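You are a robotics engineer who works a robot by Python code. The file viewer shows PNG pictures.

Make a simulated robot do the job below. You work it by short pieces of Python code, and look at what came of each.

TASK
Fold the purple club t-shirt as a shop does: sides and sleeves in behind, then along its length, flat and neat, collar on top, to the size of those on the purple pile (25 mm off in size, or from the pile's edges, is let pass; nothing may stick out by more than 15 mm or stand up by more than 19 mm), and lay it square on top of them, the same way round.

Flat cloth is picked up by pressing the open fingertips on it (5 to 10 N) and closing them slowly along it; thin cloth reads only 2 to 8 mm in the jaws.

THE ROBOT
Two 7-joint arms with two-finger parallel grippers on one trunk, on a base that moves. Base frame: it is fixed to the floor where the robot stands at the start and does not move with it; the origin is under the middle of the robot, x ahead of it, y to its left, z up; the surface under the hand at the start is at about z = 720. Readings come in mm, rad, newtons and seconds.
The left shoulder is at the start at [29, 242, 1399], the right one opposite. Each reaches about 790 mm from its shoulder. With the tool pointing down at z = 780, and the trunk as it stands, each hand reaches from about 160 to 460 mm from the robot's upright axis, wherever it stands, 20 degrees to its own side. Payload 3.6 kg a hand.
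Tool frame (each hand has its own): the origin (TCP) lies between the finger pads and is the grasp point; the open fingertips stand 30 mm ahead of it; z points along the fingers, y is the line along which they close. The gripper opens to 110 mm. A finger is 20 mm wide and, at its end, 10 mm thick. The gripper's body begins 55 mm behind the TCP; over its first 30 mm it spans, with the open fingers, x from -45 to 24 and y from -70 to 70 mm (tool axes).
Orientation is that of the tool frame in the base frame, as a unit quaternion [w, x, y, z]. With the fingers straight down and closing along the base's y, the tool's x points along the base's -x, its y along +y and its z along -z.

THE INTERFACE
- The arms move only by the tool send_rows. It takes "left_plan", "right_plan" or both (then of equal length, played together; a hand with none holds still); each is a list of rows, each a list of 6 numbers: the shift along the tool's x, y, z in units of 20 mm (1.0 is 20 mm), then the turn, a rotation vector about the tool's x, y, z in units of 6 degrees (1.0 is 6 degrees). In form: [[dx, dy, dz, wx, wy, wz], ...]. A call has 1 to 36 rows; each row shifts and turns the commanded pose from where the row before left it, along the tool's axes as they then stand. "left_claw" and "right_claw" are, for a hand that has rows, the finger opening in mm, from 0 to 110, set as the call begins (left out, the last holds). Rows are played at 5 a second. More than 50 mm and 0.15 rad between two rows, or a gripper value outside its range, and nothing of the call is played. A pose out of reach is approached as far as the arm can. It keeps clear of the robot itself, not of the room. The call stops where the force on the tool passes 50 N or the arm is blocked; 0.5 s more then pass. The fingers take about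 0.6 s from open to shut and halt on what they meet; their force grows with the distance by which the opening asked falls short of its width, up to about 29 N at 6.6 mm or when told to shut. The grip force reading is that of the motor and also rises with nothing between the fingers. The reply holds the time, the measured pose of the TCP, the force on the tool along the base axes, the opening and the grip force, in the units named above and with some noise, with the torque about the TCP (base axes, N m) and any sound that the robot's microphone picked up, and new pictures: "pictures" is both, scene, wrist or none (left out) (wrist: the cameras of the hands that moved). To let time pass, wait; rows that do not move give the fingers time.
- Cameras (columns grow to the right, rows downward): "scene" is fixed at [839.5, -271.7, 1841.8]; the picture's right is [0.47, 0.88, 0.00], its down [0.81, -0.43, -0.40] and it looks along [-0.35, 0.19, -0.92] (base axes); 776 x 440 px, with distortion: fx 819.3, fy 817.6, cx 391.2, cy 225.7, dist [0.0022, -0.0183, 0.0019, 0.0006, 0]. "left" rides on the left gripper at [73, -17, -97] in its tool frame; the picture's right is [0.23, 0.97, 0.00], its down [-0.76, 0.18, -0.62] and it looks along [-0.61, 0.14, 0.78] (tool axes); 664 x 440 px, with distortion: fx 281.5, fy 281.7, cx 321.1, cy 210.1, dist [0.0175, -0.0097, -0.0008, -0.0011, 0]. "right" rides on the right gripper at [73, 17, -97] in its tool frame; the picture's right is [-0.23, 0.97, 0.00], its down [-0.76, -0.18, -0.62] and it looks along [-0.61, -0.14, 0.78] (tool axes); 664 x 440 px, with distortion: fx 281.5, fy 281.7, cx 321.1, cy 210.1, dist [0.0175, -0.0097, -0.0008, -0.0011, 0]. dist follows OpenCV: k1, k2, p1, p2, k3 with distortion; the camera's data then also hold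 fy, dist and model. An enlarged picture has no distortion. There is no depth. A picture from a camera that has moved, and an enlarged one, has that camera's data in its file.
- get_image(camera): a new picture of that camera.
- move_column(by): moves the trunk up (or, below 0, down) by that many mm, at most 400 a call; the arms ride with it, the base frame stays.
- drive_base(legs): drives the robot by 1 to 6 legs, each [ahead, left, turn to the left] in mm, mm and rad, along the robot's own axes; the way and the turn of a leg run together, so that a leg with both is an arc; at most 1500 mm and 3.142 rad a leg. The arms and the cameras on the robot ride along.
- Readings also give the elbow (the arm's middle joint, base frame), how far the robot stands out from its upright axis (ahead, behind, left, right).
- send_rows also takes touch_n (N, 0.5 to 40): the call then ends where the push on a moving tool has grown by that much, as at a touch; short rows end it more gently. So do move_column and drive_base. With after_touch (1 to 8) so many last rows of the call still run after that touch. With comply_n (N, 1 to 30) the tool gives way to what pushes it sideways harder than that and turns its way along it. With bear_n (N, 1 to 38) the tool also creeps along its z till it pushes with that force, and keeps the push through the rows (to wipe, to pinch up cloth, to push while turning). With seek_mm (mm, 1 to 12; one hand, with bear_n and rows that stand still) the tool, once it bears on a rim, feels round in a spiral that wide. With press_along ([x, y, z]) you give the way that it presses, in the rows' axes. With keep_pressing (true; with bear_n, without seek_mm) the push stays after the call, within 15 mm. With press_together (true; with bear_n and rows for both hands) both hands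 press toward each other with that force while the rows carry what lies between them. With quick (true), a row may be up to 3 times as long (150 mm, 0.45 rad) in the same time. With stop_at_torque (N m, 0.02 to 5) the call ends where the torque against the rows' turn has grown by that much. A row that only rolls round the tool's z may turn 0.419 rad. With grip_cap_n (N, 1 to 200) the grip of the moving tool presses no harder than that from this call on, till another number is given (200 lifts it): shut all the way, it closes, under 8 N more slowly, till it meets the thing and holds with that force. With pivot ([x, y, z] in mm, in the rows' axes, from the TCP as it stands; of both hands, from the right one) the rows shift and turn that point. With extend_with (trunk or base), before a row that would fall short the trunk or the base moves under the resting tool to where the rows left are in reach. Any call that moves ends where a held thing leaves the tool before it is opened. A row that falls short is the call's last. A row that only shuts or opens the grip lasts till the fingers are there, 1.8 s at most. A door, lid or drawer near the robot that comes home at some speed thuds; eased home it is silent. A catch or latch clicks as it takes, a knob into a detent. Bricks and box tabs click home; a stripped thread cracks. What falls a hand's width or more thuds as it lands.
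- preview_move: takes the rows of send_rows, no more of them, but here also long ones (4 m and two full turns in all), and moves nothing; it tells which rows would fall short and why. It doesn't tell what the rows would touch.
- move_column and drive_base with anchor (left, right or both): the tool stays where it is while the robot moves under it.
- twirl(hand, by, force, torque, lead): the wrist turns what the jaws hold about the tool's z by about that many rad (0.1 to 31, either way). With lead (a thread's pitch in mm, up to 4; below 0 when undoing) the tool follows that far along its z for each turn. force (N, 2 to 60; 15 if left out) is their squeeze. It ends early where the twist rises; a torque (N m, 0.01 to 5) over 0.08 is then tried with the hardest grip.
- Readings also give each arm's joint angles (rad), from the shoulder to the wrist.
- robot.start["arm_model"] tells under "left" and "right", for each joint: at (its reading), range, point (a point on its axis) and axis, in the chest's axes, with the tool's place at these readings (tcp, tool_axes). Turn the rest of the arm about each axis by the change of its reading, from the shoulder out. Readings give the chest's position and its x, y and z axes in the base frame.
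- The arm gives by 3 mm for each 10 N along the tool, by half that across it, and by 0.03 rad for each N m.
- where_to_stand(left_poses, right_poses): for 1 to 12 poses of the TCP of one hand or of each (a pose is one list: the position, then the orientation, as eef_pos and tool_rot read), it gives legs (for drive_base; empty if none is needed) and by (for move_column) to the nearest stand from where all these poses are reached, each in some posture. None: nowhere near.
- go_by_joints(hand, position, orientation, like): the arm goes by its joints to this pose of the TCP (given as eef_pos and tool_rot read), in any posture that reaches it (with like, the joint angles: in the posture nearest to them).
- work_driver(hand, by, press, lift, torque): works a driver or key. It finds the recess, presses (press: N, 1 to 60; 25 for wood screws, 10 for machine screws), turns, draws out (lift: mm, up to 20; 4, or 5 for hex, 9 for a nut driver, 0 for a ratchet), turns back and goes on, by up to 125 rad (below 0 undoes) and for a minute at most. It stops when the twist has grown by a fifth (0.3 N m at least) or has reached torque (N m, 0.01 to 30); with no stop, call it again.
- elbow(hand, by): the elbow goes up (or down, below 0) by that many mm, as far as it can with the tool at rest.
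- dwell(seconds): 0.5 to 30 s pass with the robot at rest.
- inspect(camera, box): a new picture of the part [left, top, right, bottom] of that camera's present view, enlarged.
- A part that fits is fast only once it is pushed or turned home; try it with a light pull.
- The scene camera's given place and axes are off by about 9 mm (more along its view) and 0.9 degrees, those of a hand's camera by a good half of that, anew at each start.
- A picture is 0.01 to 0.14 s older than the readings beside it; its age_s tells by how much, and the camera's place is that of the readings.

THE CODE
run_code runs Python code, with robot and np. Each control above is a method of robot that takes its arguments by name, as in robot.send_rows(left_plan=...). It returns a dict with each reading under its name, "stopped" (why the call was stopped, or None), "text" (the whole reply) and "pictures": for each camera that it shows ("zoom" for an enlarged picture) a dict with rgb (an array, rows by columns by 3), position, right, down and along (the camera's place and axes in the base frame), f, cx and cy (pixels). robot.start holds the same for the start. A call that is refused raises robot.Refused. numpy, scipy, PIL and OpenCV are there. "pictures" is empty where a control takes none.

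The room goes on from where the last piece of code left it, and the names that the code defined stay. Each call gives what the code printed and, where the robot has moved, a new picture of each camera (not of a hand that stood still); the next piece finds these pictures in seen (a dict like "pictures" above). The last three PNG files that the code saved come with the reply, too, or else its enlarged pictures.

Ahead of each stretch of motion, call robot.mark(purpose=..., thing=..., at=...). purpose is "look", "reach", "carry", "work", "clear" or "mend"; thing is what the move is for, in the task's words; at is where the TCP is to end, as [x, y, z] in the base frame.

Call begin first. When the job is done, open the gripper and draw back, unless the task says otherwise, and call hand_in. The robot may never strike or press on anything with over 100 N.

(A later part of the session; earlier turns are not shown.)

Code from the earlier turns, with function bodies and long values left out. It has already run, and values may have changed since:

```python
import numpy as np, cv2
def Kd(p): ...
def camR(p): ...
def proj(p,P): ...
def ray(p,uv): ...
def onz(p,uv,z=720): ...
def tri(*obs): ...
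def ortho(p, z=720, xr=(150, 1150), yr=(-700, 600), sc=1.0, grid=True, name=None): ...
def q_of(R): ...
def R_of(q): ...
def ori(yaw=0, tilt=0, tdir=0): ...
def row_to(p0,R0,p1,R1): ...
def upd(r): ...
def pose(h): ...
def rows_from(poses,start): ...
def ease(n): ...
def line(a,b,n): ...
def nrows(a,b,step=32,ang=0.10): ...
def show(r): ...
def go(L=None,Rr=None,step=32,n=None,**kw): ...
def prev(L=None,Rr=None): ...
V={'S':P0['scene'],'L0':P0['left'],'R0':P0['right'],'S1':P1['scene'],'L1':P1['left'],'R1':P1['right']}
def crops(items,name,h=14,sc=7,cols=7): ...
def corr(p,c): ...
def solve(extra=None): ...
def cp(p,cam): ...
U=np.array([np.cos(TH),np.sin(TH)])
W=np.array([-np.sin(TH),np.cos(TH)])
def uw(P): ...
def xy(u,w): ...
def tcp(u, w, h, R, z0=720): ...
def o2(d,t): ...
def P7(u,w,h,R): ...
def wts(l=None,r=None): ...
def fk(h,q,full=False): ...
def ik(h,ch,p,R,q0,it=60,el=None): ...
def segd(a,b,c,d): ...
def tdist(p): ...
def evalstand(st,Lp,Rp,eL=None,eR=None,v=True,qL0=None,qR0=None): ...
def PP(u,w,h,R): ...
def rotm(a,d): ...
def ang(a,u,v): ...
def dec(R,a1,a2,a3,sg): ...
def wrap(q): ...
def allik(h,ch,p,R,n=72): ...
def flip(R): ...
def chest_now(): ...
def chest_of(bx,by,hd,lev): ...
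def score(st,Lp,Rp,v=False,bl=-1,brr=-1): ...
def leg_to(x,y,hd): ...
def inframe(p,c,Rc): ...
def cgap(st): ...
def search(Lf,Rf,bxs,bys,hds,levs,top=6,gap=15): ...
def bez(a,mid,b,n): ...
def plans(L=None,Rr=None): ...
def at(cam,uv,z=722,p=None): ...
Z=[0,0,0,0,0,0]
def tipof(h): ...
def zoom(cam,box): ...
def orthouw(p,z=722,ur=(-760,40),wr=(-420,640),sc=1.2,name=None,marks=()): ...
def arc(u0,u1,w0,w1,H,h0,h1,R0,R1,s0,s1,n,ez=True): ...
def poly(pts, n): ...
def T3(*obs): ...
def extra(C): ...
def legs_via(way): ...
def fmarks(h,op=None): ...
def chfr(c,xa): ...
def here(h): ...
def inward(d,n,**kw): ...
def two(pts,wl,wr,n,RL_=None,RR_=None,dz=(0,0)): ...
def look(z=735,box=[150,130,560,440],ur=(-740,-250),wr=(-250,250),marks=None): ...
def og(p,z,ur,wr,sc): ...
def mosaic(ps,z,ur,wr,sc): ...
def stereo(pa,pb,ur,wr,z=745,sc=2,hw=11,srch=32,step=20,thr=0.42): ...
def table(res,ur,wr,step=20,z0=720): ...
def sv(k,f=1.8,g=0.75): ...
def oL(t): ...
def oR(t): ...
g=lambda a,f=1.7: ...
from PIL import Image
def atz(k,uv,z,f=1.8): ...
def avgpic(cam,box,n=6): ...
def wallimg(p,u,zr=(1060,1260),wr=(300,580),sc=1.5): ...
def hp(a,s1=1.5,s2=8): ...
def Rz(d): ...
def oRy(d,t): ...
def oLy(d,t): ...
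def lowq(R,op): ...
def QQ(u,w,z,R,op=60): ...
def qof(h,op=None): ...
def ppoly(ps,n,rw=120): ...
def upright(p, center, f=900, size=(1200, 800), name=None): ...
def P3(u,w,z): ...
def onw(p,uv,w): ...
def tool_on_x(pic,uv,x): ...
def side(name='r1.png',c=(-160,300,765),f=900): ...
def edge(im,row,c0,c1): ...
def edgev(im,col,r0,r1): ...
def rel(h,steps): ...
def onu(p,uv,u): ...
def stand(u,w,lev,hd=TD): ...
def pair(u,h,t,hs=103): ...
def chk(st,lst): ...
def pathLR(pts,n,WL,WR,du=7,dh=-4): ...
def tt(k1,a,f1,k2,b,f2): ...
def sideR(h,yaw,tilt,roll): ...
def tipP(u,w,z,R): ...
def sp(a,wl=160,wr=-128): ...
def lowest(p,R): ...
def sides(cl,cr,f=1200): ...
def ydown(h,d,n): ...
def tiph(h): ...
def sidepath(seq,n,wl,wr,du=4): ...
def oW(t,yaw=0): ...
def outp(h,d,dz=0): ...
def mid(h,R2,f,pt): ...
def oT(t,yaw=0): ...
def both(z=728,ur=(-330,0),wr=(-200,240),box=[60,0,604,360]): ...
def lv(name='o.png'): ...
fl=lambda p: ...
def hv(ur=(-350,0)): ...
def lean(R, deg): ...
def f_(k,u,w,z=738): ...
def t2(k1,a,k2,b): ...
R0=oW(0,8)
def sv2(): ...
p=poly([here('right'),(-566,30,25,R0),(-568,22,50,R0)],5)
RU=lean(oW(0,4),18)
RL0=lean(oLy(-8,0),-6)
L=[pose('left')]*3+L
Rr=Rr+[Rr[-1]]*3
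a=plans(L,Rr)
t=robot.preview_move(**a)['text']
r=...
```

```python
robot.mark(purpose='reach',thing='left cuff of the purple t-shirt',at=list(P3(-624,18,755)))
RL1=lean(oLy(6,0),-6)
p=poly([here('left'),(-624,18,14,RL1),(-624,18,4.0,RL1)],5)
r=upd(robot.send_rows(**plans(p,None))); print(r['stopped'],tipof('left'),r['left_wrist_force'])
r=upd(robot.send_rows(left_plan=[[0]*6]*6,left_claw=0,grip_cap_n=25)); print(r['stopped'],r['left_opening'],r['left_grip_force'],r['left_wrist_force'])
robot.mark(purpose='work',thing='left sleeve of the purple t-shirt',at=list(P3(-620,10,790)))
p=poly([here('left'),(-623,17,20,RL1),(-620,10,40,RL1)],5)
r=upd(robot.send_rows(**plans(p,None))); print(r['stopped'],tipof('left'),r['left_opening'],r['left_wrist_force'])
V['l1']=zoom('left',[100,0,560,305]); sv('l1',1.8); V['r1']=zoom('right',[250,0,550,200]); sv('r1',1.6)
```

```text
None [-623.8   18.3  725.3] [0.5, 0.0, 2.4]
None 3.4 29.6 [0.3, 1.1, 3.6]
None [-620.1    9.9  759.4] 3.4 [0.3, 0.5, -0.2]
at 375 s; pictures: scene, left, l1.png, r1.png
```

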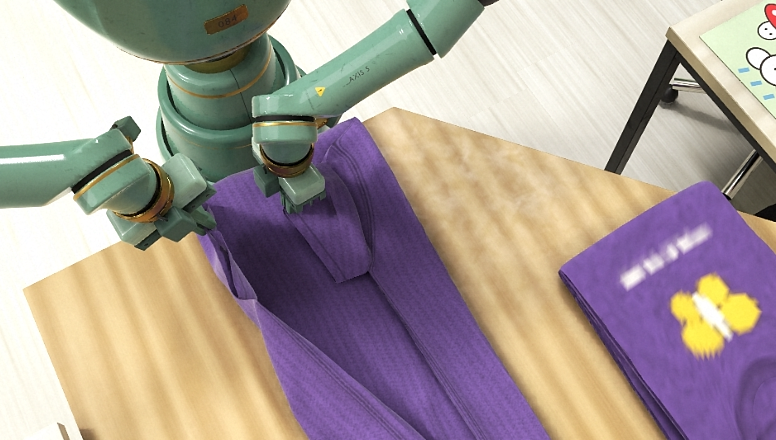

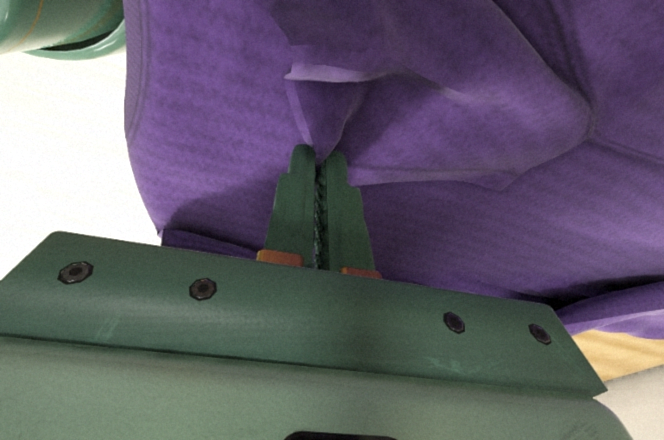

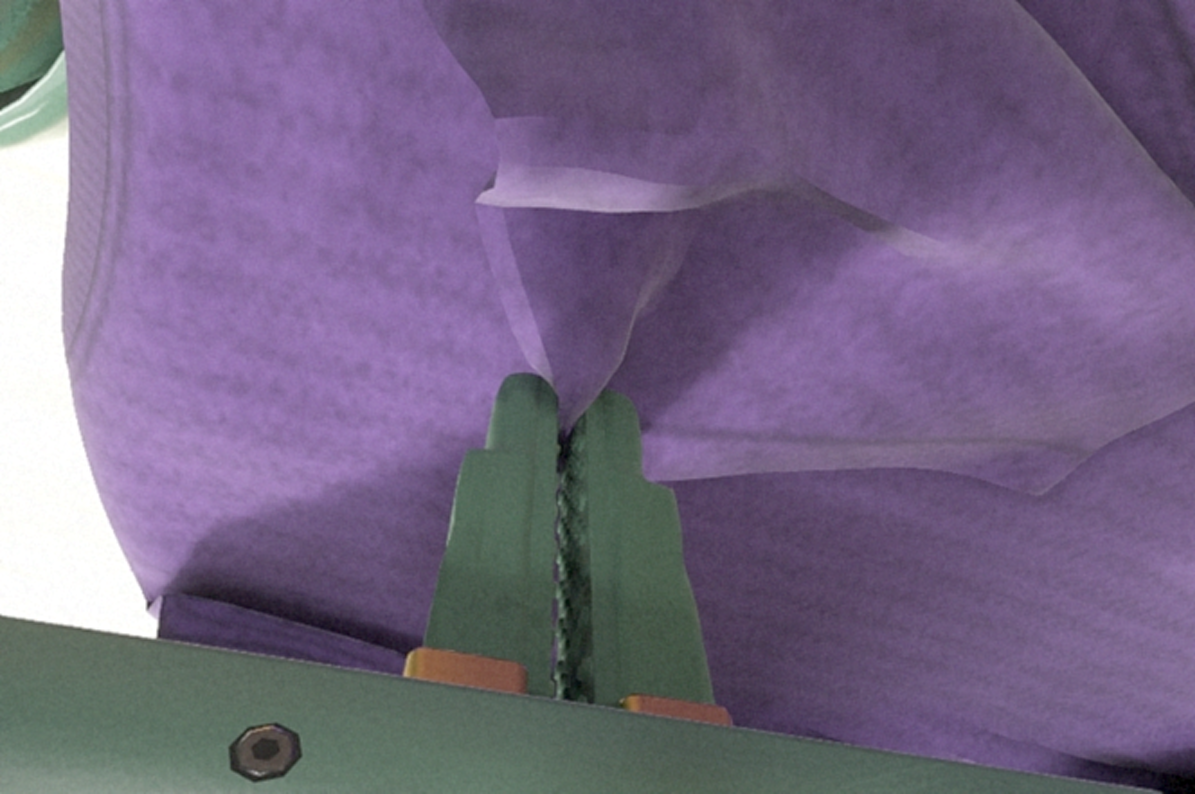

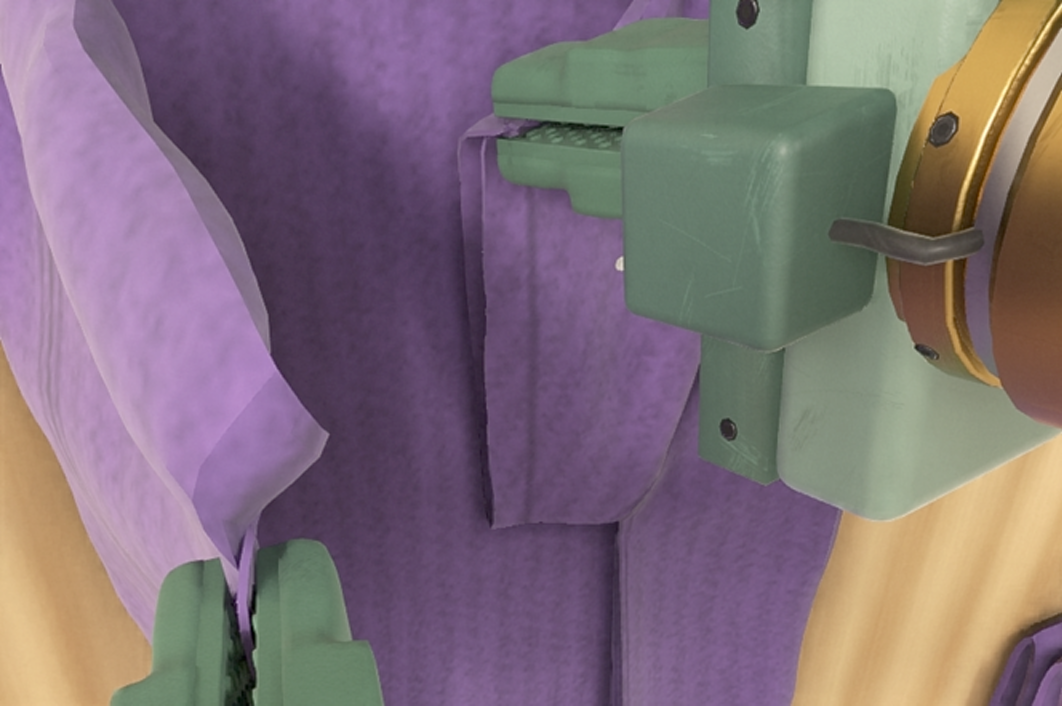

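```python
robot.mark(purpose='work',thing='left sleeve of the purple t-shirt, laid flat',at=list(P3(-594,-28,775)))
RL2=lean(oLy(14,0),-16)
p=poly([here('left'),(-606,-12,45,lean(oLy(10,0),-12)),(-592,-34,28,RL2)],7)
print(score(stand(-938,37,-140),[p[-1]],[pose('right')],v=True,bl=0,brr=0))
a=plans(p,None); t=robot.preview_move(**a)['text']; print(t[:300])
r=upd(robot.send_rows(**a)); print(r['stopped'],tipof('left'),r['left_opening'],r['left_wrist_force'])
zs=look(z=728,box=[150,60,640,440],ur=(-770,-250),wr=(-220,280),marks=[[(-720,162),(-50,162)],[(-720,-106),(-50,-106)]])
V['l1']=zoom('left',[0,0,664,440]); sv('l1',1.8)
```

```text
L ext 483 [ 1.3  0.  -2.1  1.5  1.4 -0.9  0.6] [ 326.   71. 1123.] | R ext 340 [ 1.6  0.8 -2.1  2.1  1.6 -1.   1.5] [ 299. -619. 1234.] | arms 126 trunk 335
-0.0642484524254505
every row is in reach
None [-592.6  -33.9  748.2] 3.4 [0.1, 0.7, 0.2]
at 377 s; pictures: scene, left, o.png, z.png, l1.png
```

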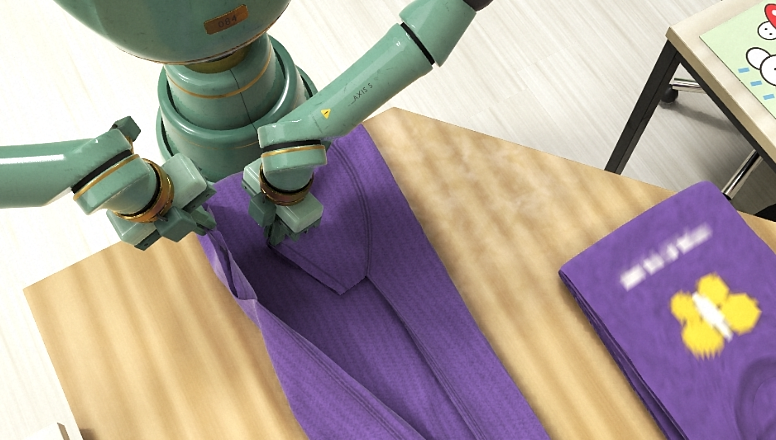

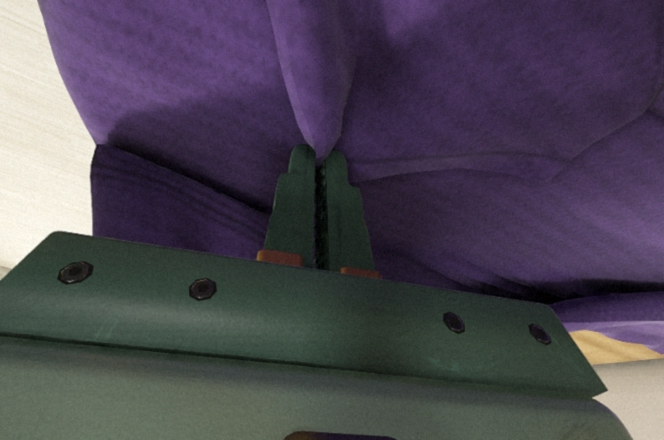

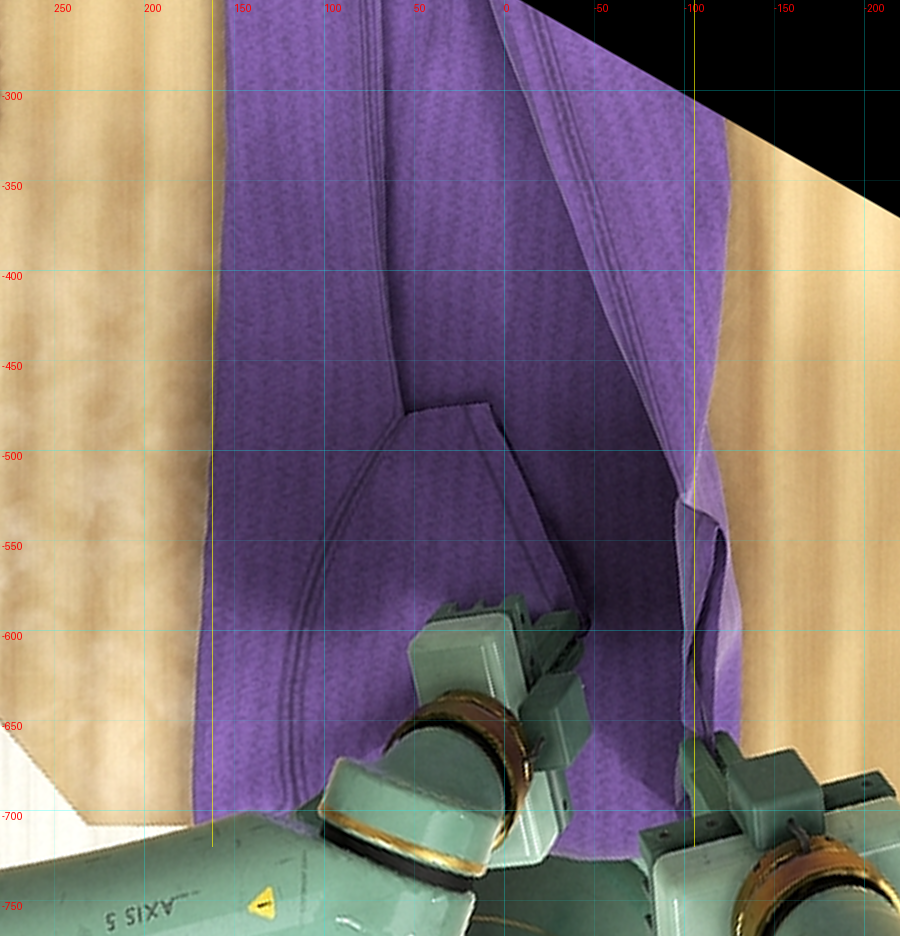

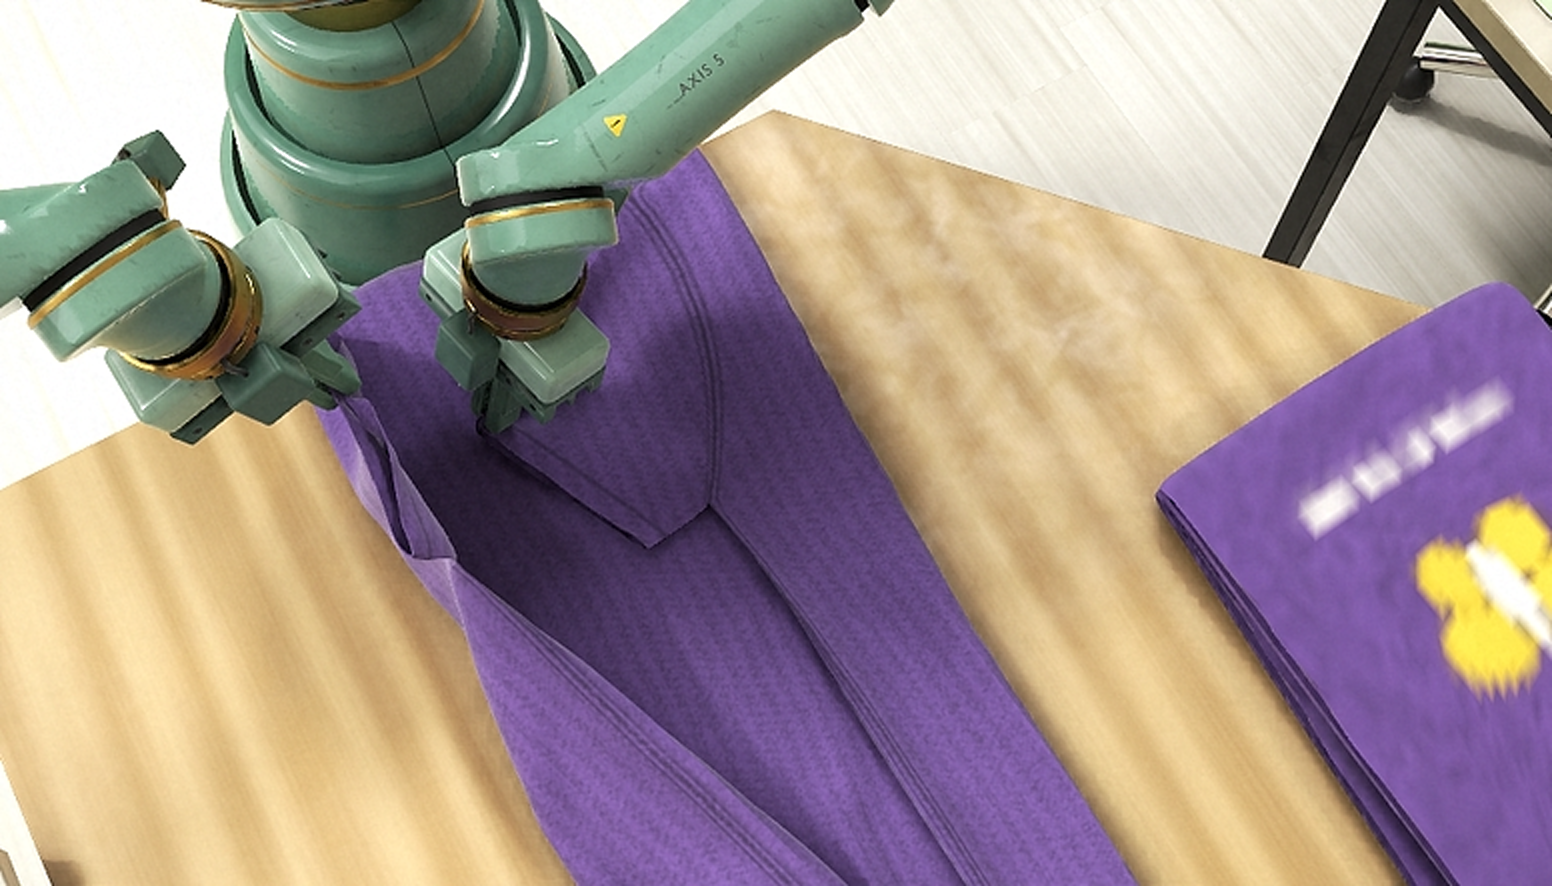

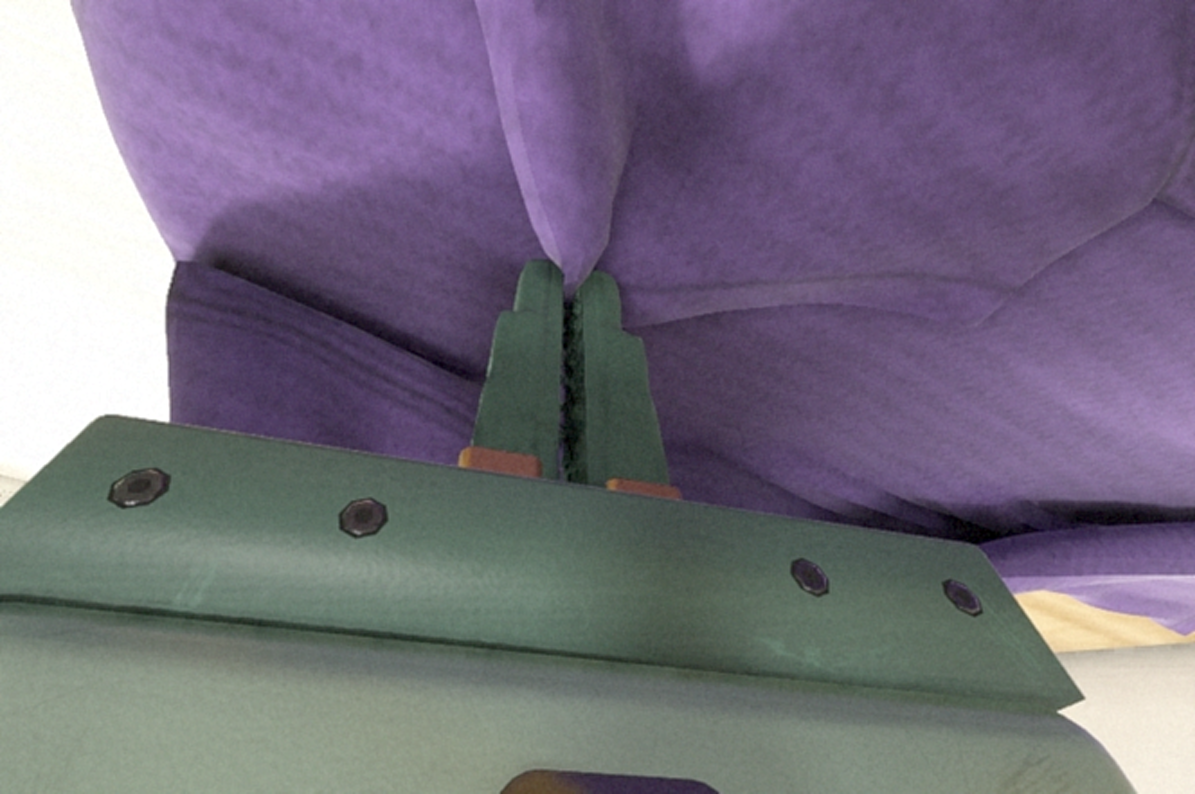

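```python
robot.mark(purpose='work',thing='left sleeve of the purple t-shirt, laid flat',at=list(P3(-598,-42,762)))
p=poly([here('left'),(-596,-46,24,RL2),(-598,-49,11,RL2)],5)
r=upd(robot.send_rows(**plans(p,None))); print(r['stopped'],tipof('left'),r['left_opening'],r['left_wrist_force'])
robot.mark(purpose='clear',thing='left sleeve of the purple t-shirt',at=list(P3(-560,310,890)))
RV=lean(oL(0),-5)
p=[pose('left')]*2+ppoly([pose('left'),PP(-606,-48,20,RL2),PP(-612,-35,50,RL2),PP(-600,80,105,RL2),PP(-540,310,140,RV)],14)
a=plans(p,None); t=robot.preview_move(**a)['text']; print(t[:300])
r=upd(robot.send_rows(**a,left_claw=30)); print(r['stopped'],tipof('left'),r['left_opening'],r['left_wrist_force'])
zs=look(z=728,box=[150,60,640,440],ur=(-770,-250),wr=(-220,280),marks=[[(-720,162),(-50,162)],[(-720,-106),(-50,-106)]])
V['l1']=zoom('left',[0,0,664,440]); sv('l1',1.8)
```

```text
None [-597.8  -49.2  730.4] 3.4 [0.2, 0.9, 0.1]
every row is in reach
None [-539.3  310.1  860. ] 30.2 [0.2, 0.2, 0.0]
at 383 s; pictures: scene, left, o.png, z.png, l1.png
```

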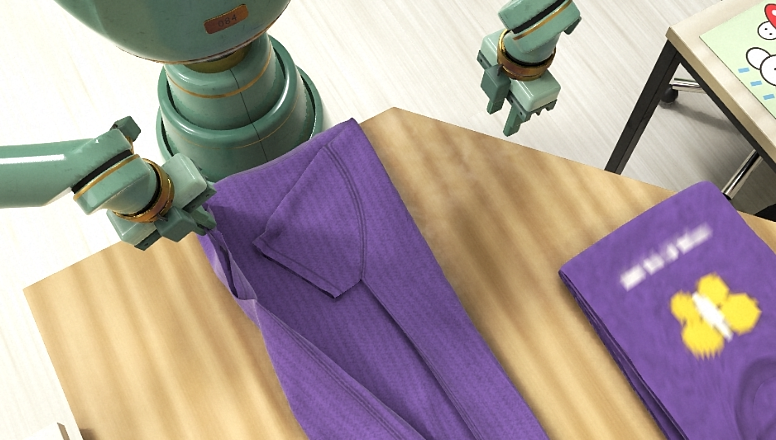

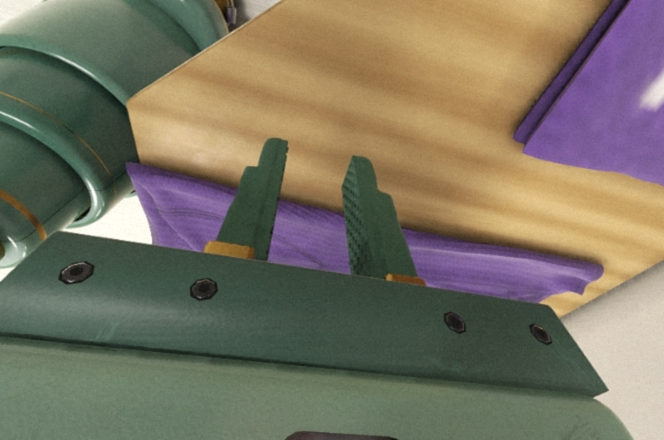

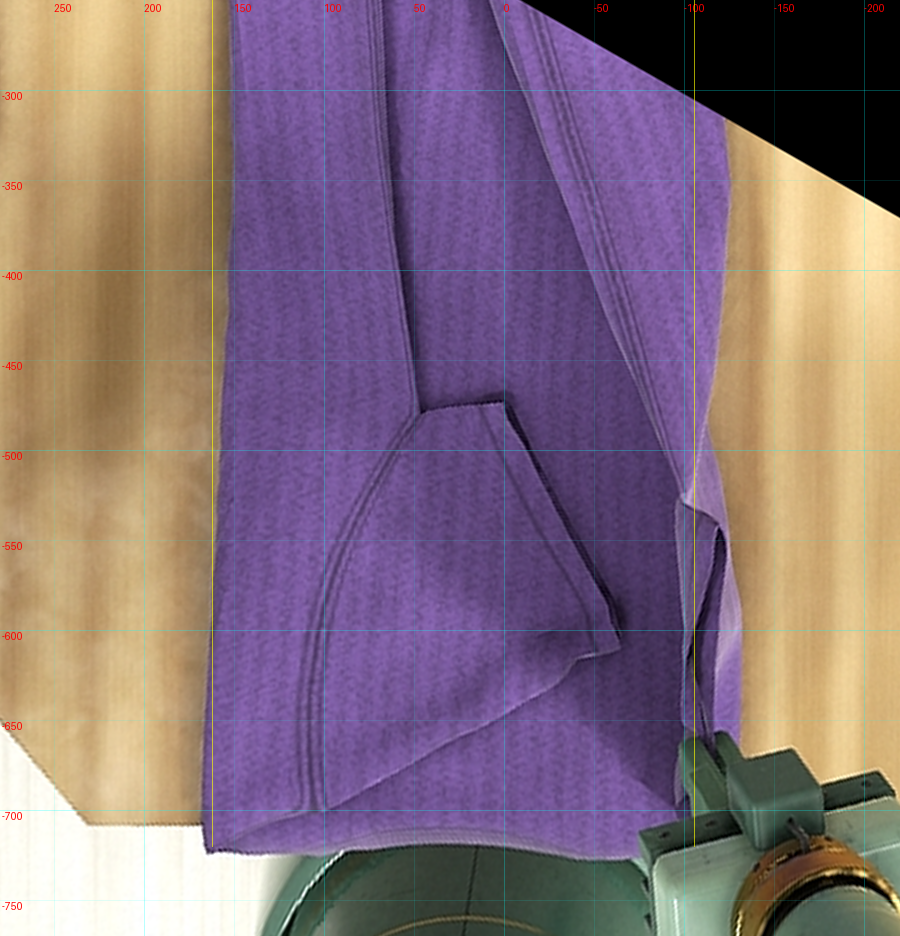

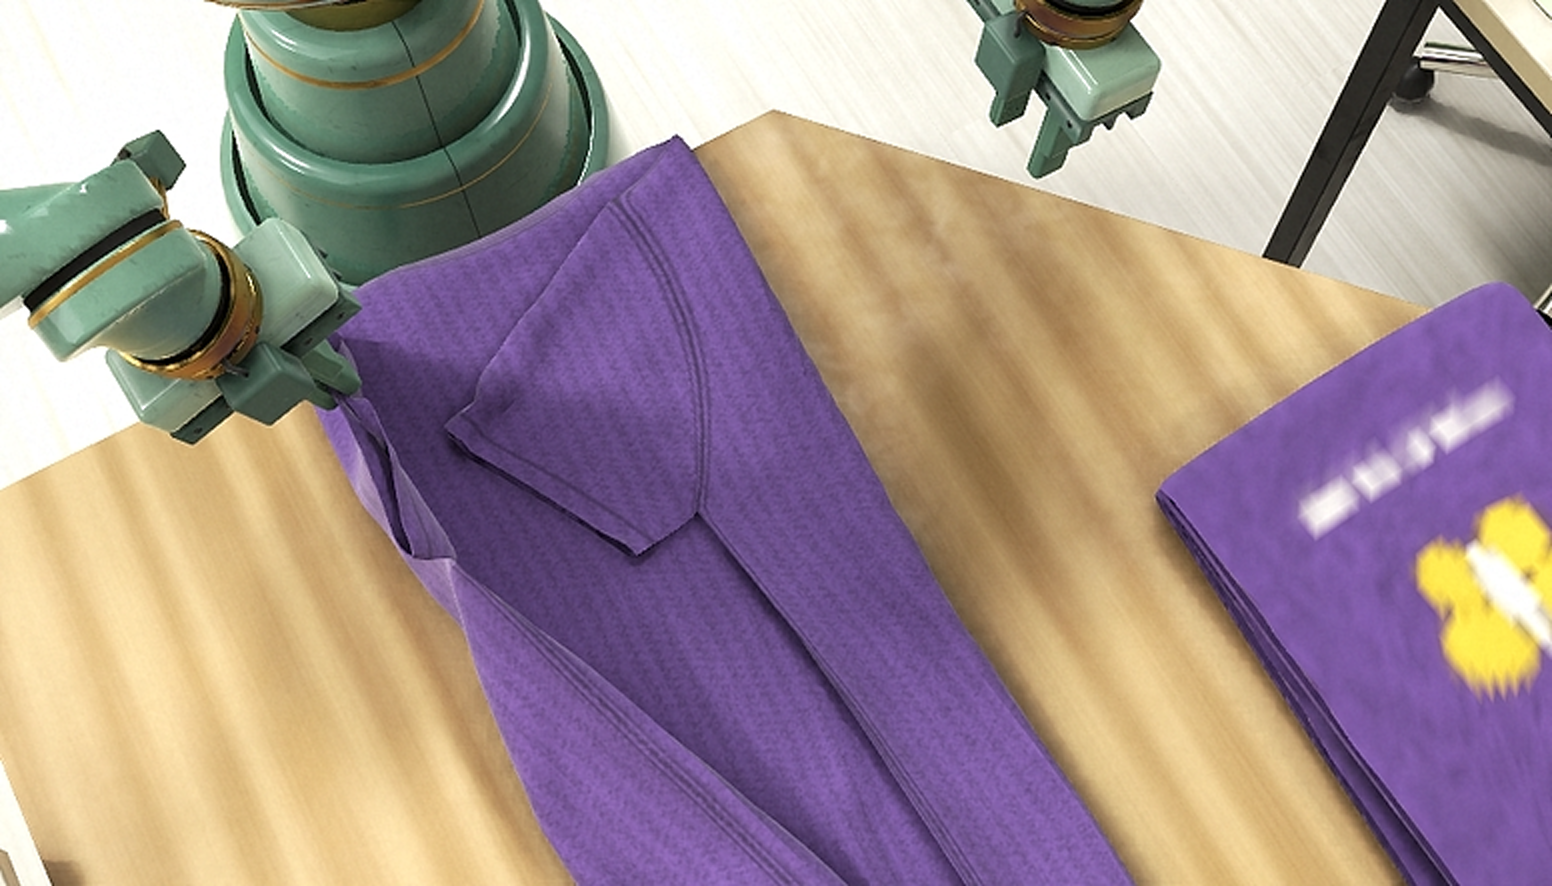

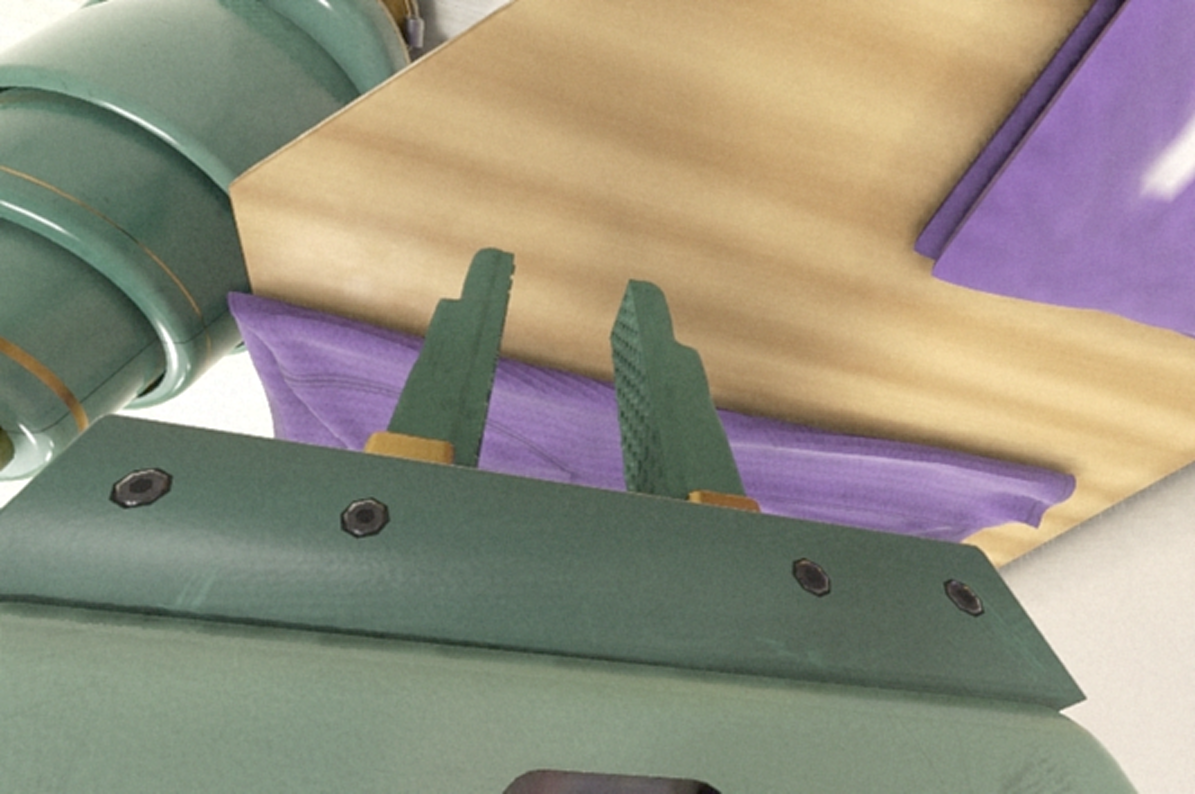

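```python
robot.mark(purpose='work',thing='right side and sleeve of the purple t-shirt, folded in',at=list(P3(-562,100,775)))
pts=[(-578,-88,196,14),(-572,-35,188,10),(-568,20,155,4),(-565,62,108,-2),(-563,88,62,-8),(-562,98,30,-12)]
p=ppoly([pose('right')]+[PP(u,w,h,lean(oW(0,8),l)) for u,w,h,l in pts],18)
print(score(stand(-938,37,-140),[pose('left')]*3,p[7::5],v=True,bl=0,brr=0))
a=plans(None,p); t=robot.preview_move(**a)['text']; print(t[:300])
if 'every row is in reach' in t:
    r=upd(robot.send_rows(**a)); print(r['stopped'],tipof('right'),r['right_opening'],r['right_wrist_force'])
    zs=look(z=728,box=[150,60,640,440],ur=(-770,-250),wr=(-220,280),marks=[[(-720,162),(-50,162)],[(-720,-106),(-50,-106)]])
    V['r1']=zoom('right',[0,0,664,440]); Image.fromarray(cv2.resize(V['r1']['rgb'][::-1,::-1].copy(),None,fx=1.8,fy=1.8)).save('r1.png')
```

```text
L ext 388 [ 1.6  1.  -2.   1.9  1.7 -1.2 -0.3] [ 219.  327. 1224.] | R ext 391 [ 1.6  0.3 -2.   1.9  1.7 -1.3  1.9] [ 368. -481. 1224.] | arms 317 trunk 349
  L ext 388 [ 1.6  1.  -2.   1.9  1.7 -1.2 -0.3] [ 219.  327. 1224.] | R ext 482 [ 1.4  0.  -2.   1.5  1.7 -1.5  1.9] [ 356. -375. 1152.] | arms 239 trunk 348
  L ext 388 [ 1.6  1.  -2.   1.9  1.7 -1.2 -0.3] [ 219.  327. 1224.] | R ext 554 [ 0.9 -0.2 -1.6  1.   1.4 -1.9  1.7] [ 280. -314. 1054.] | arms 177 trunk 299
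0.6677844535762147
every row is in reach
None [-562.3   98.8  750.6] 3.0 [0.3, -0.4, 0.0]
at 387 s; pictures: scene, right, o.png, z.png, r1.png
```

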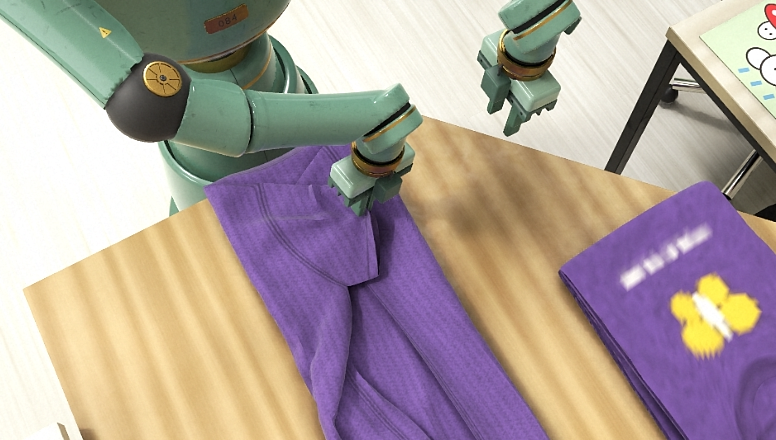

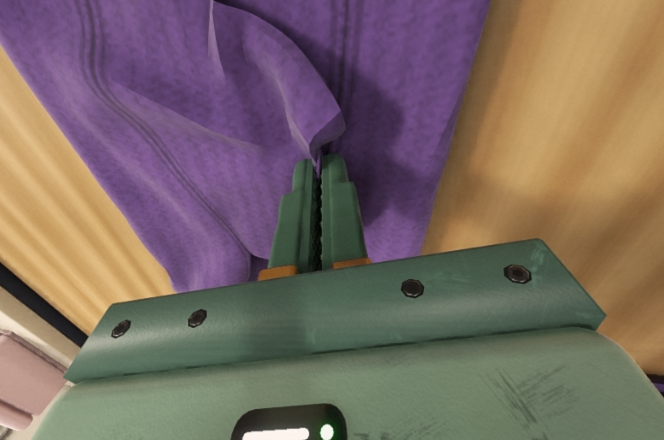

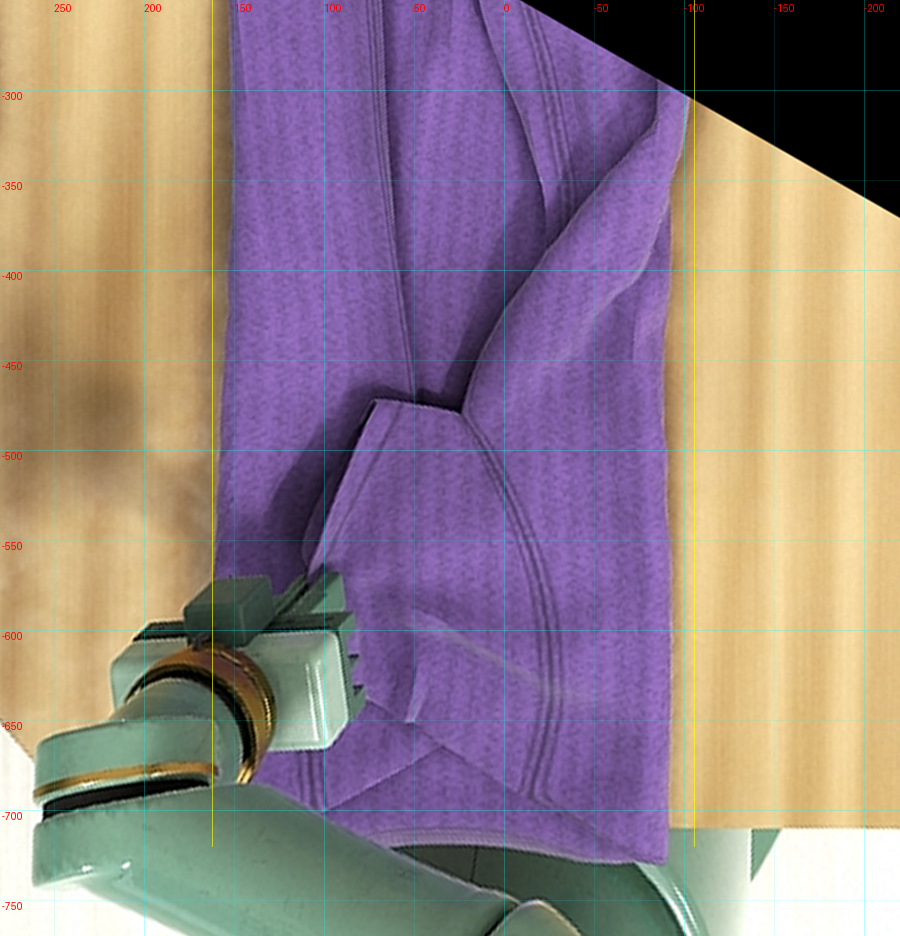

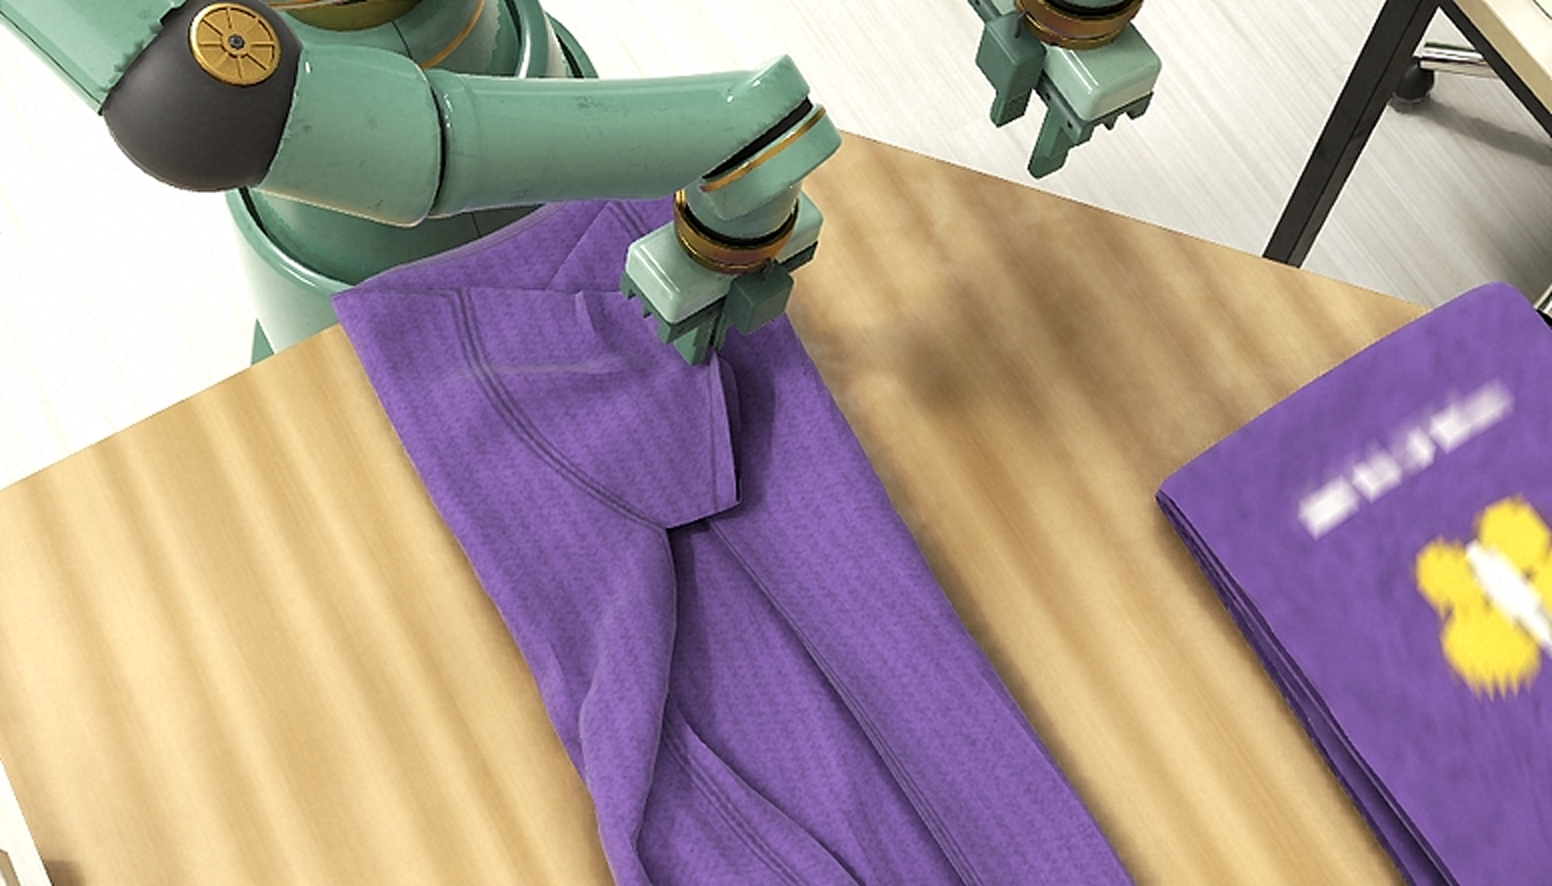

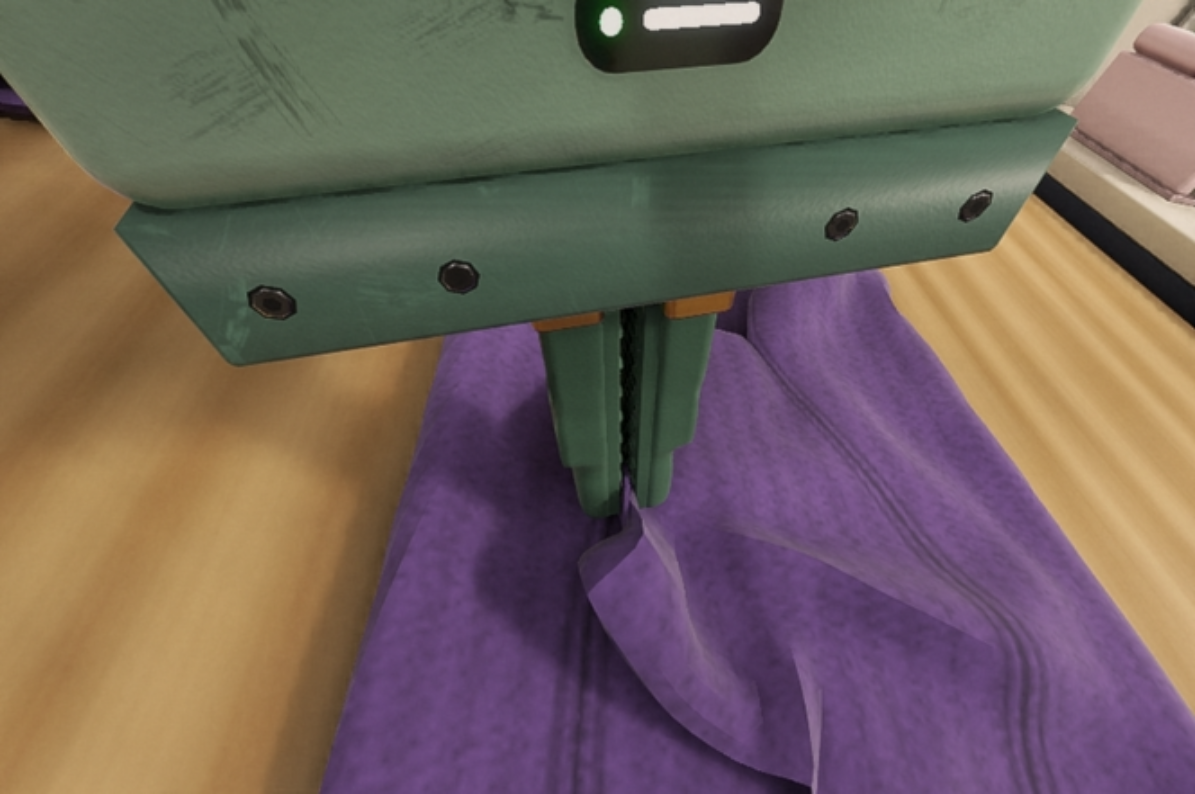

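```python
robot.mark(purpose='mend',thing='right side of the purple t-shirt, folded too far in',at=list(P3(-585,-100,915)))
pts=[(-570,78,70,-8),(-580,30,130,0),(-586,-35,168,8),(-588,-88,176,14),(-588,-98,166,14)]
p=ppoly([pose('right')]+[PP(u,w,h,lean(oW(0,8),l)) for u,w,h,l in pts],15)
a=plans(None,p); t=robot.preview_move(**a)['text']; print(t[:300])
if 'every row is in reach' in t:
    r=upd(robot.send_rows(**a)); print(r['stopped'],tipof('right'),r['right_opening'],r['right_wrist_force'])
    zs=look(z=728,box=[150,60,640,440],ur=(-770,-250),wr=(-220,280),marks=[[(-720,162),(-50,162)],[(-720,-106),(-50,-106)]])
    V['r1']=zoom('right',[0,0,664,440]); Image.fromarray(cv2.resize(V['r1']['rgb'][::-1,::-1].copy(),None,fx=1.8,fy=1.8)).save('r1.png')
```

```text
every row is in reach
None [-588.2  -97.6  887. ] 2.9 [0.4, 0.1, -0.3]
at 391 s; pictures: scene, right, o.png, z.png, r1.png
```

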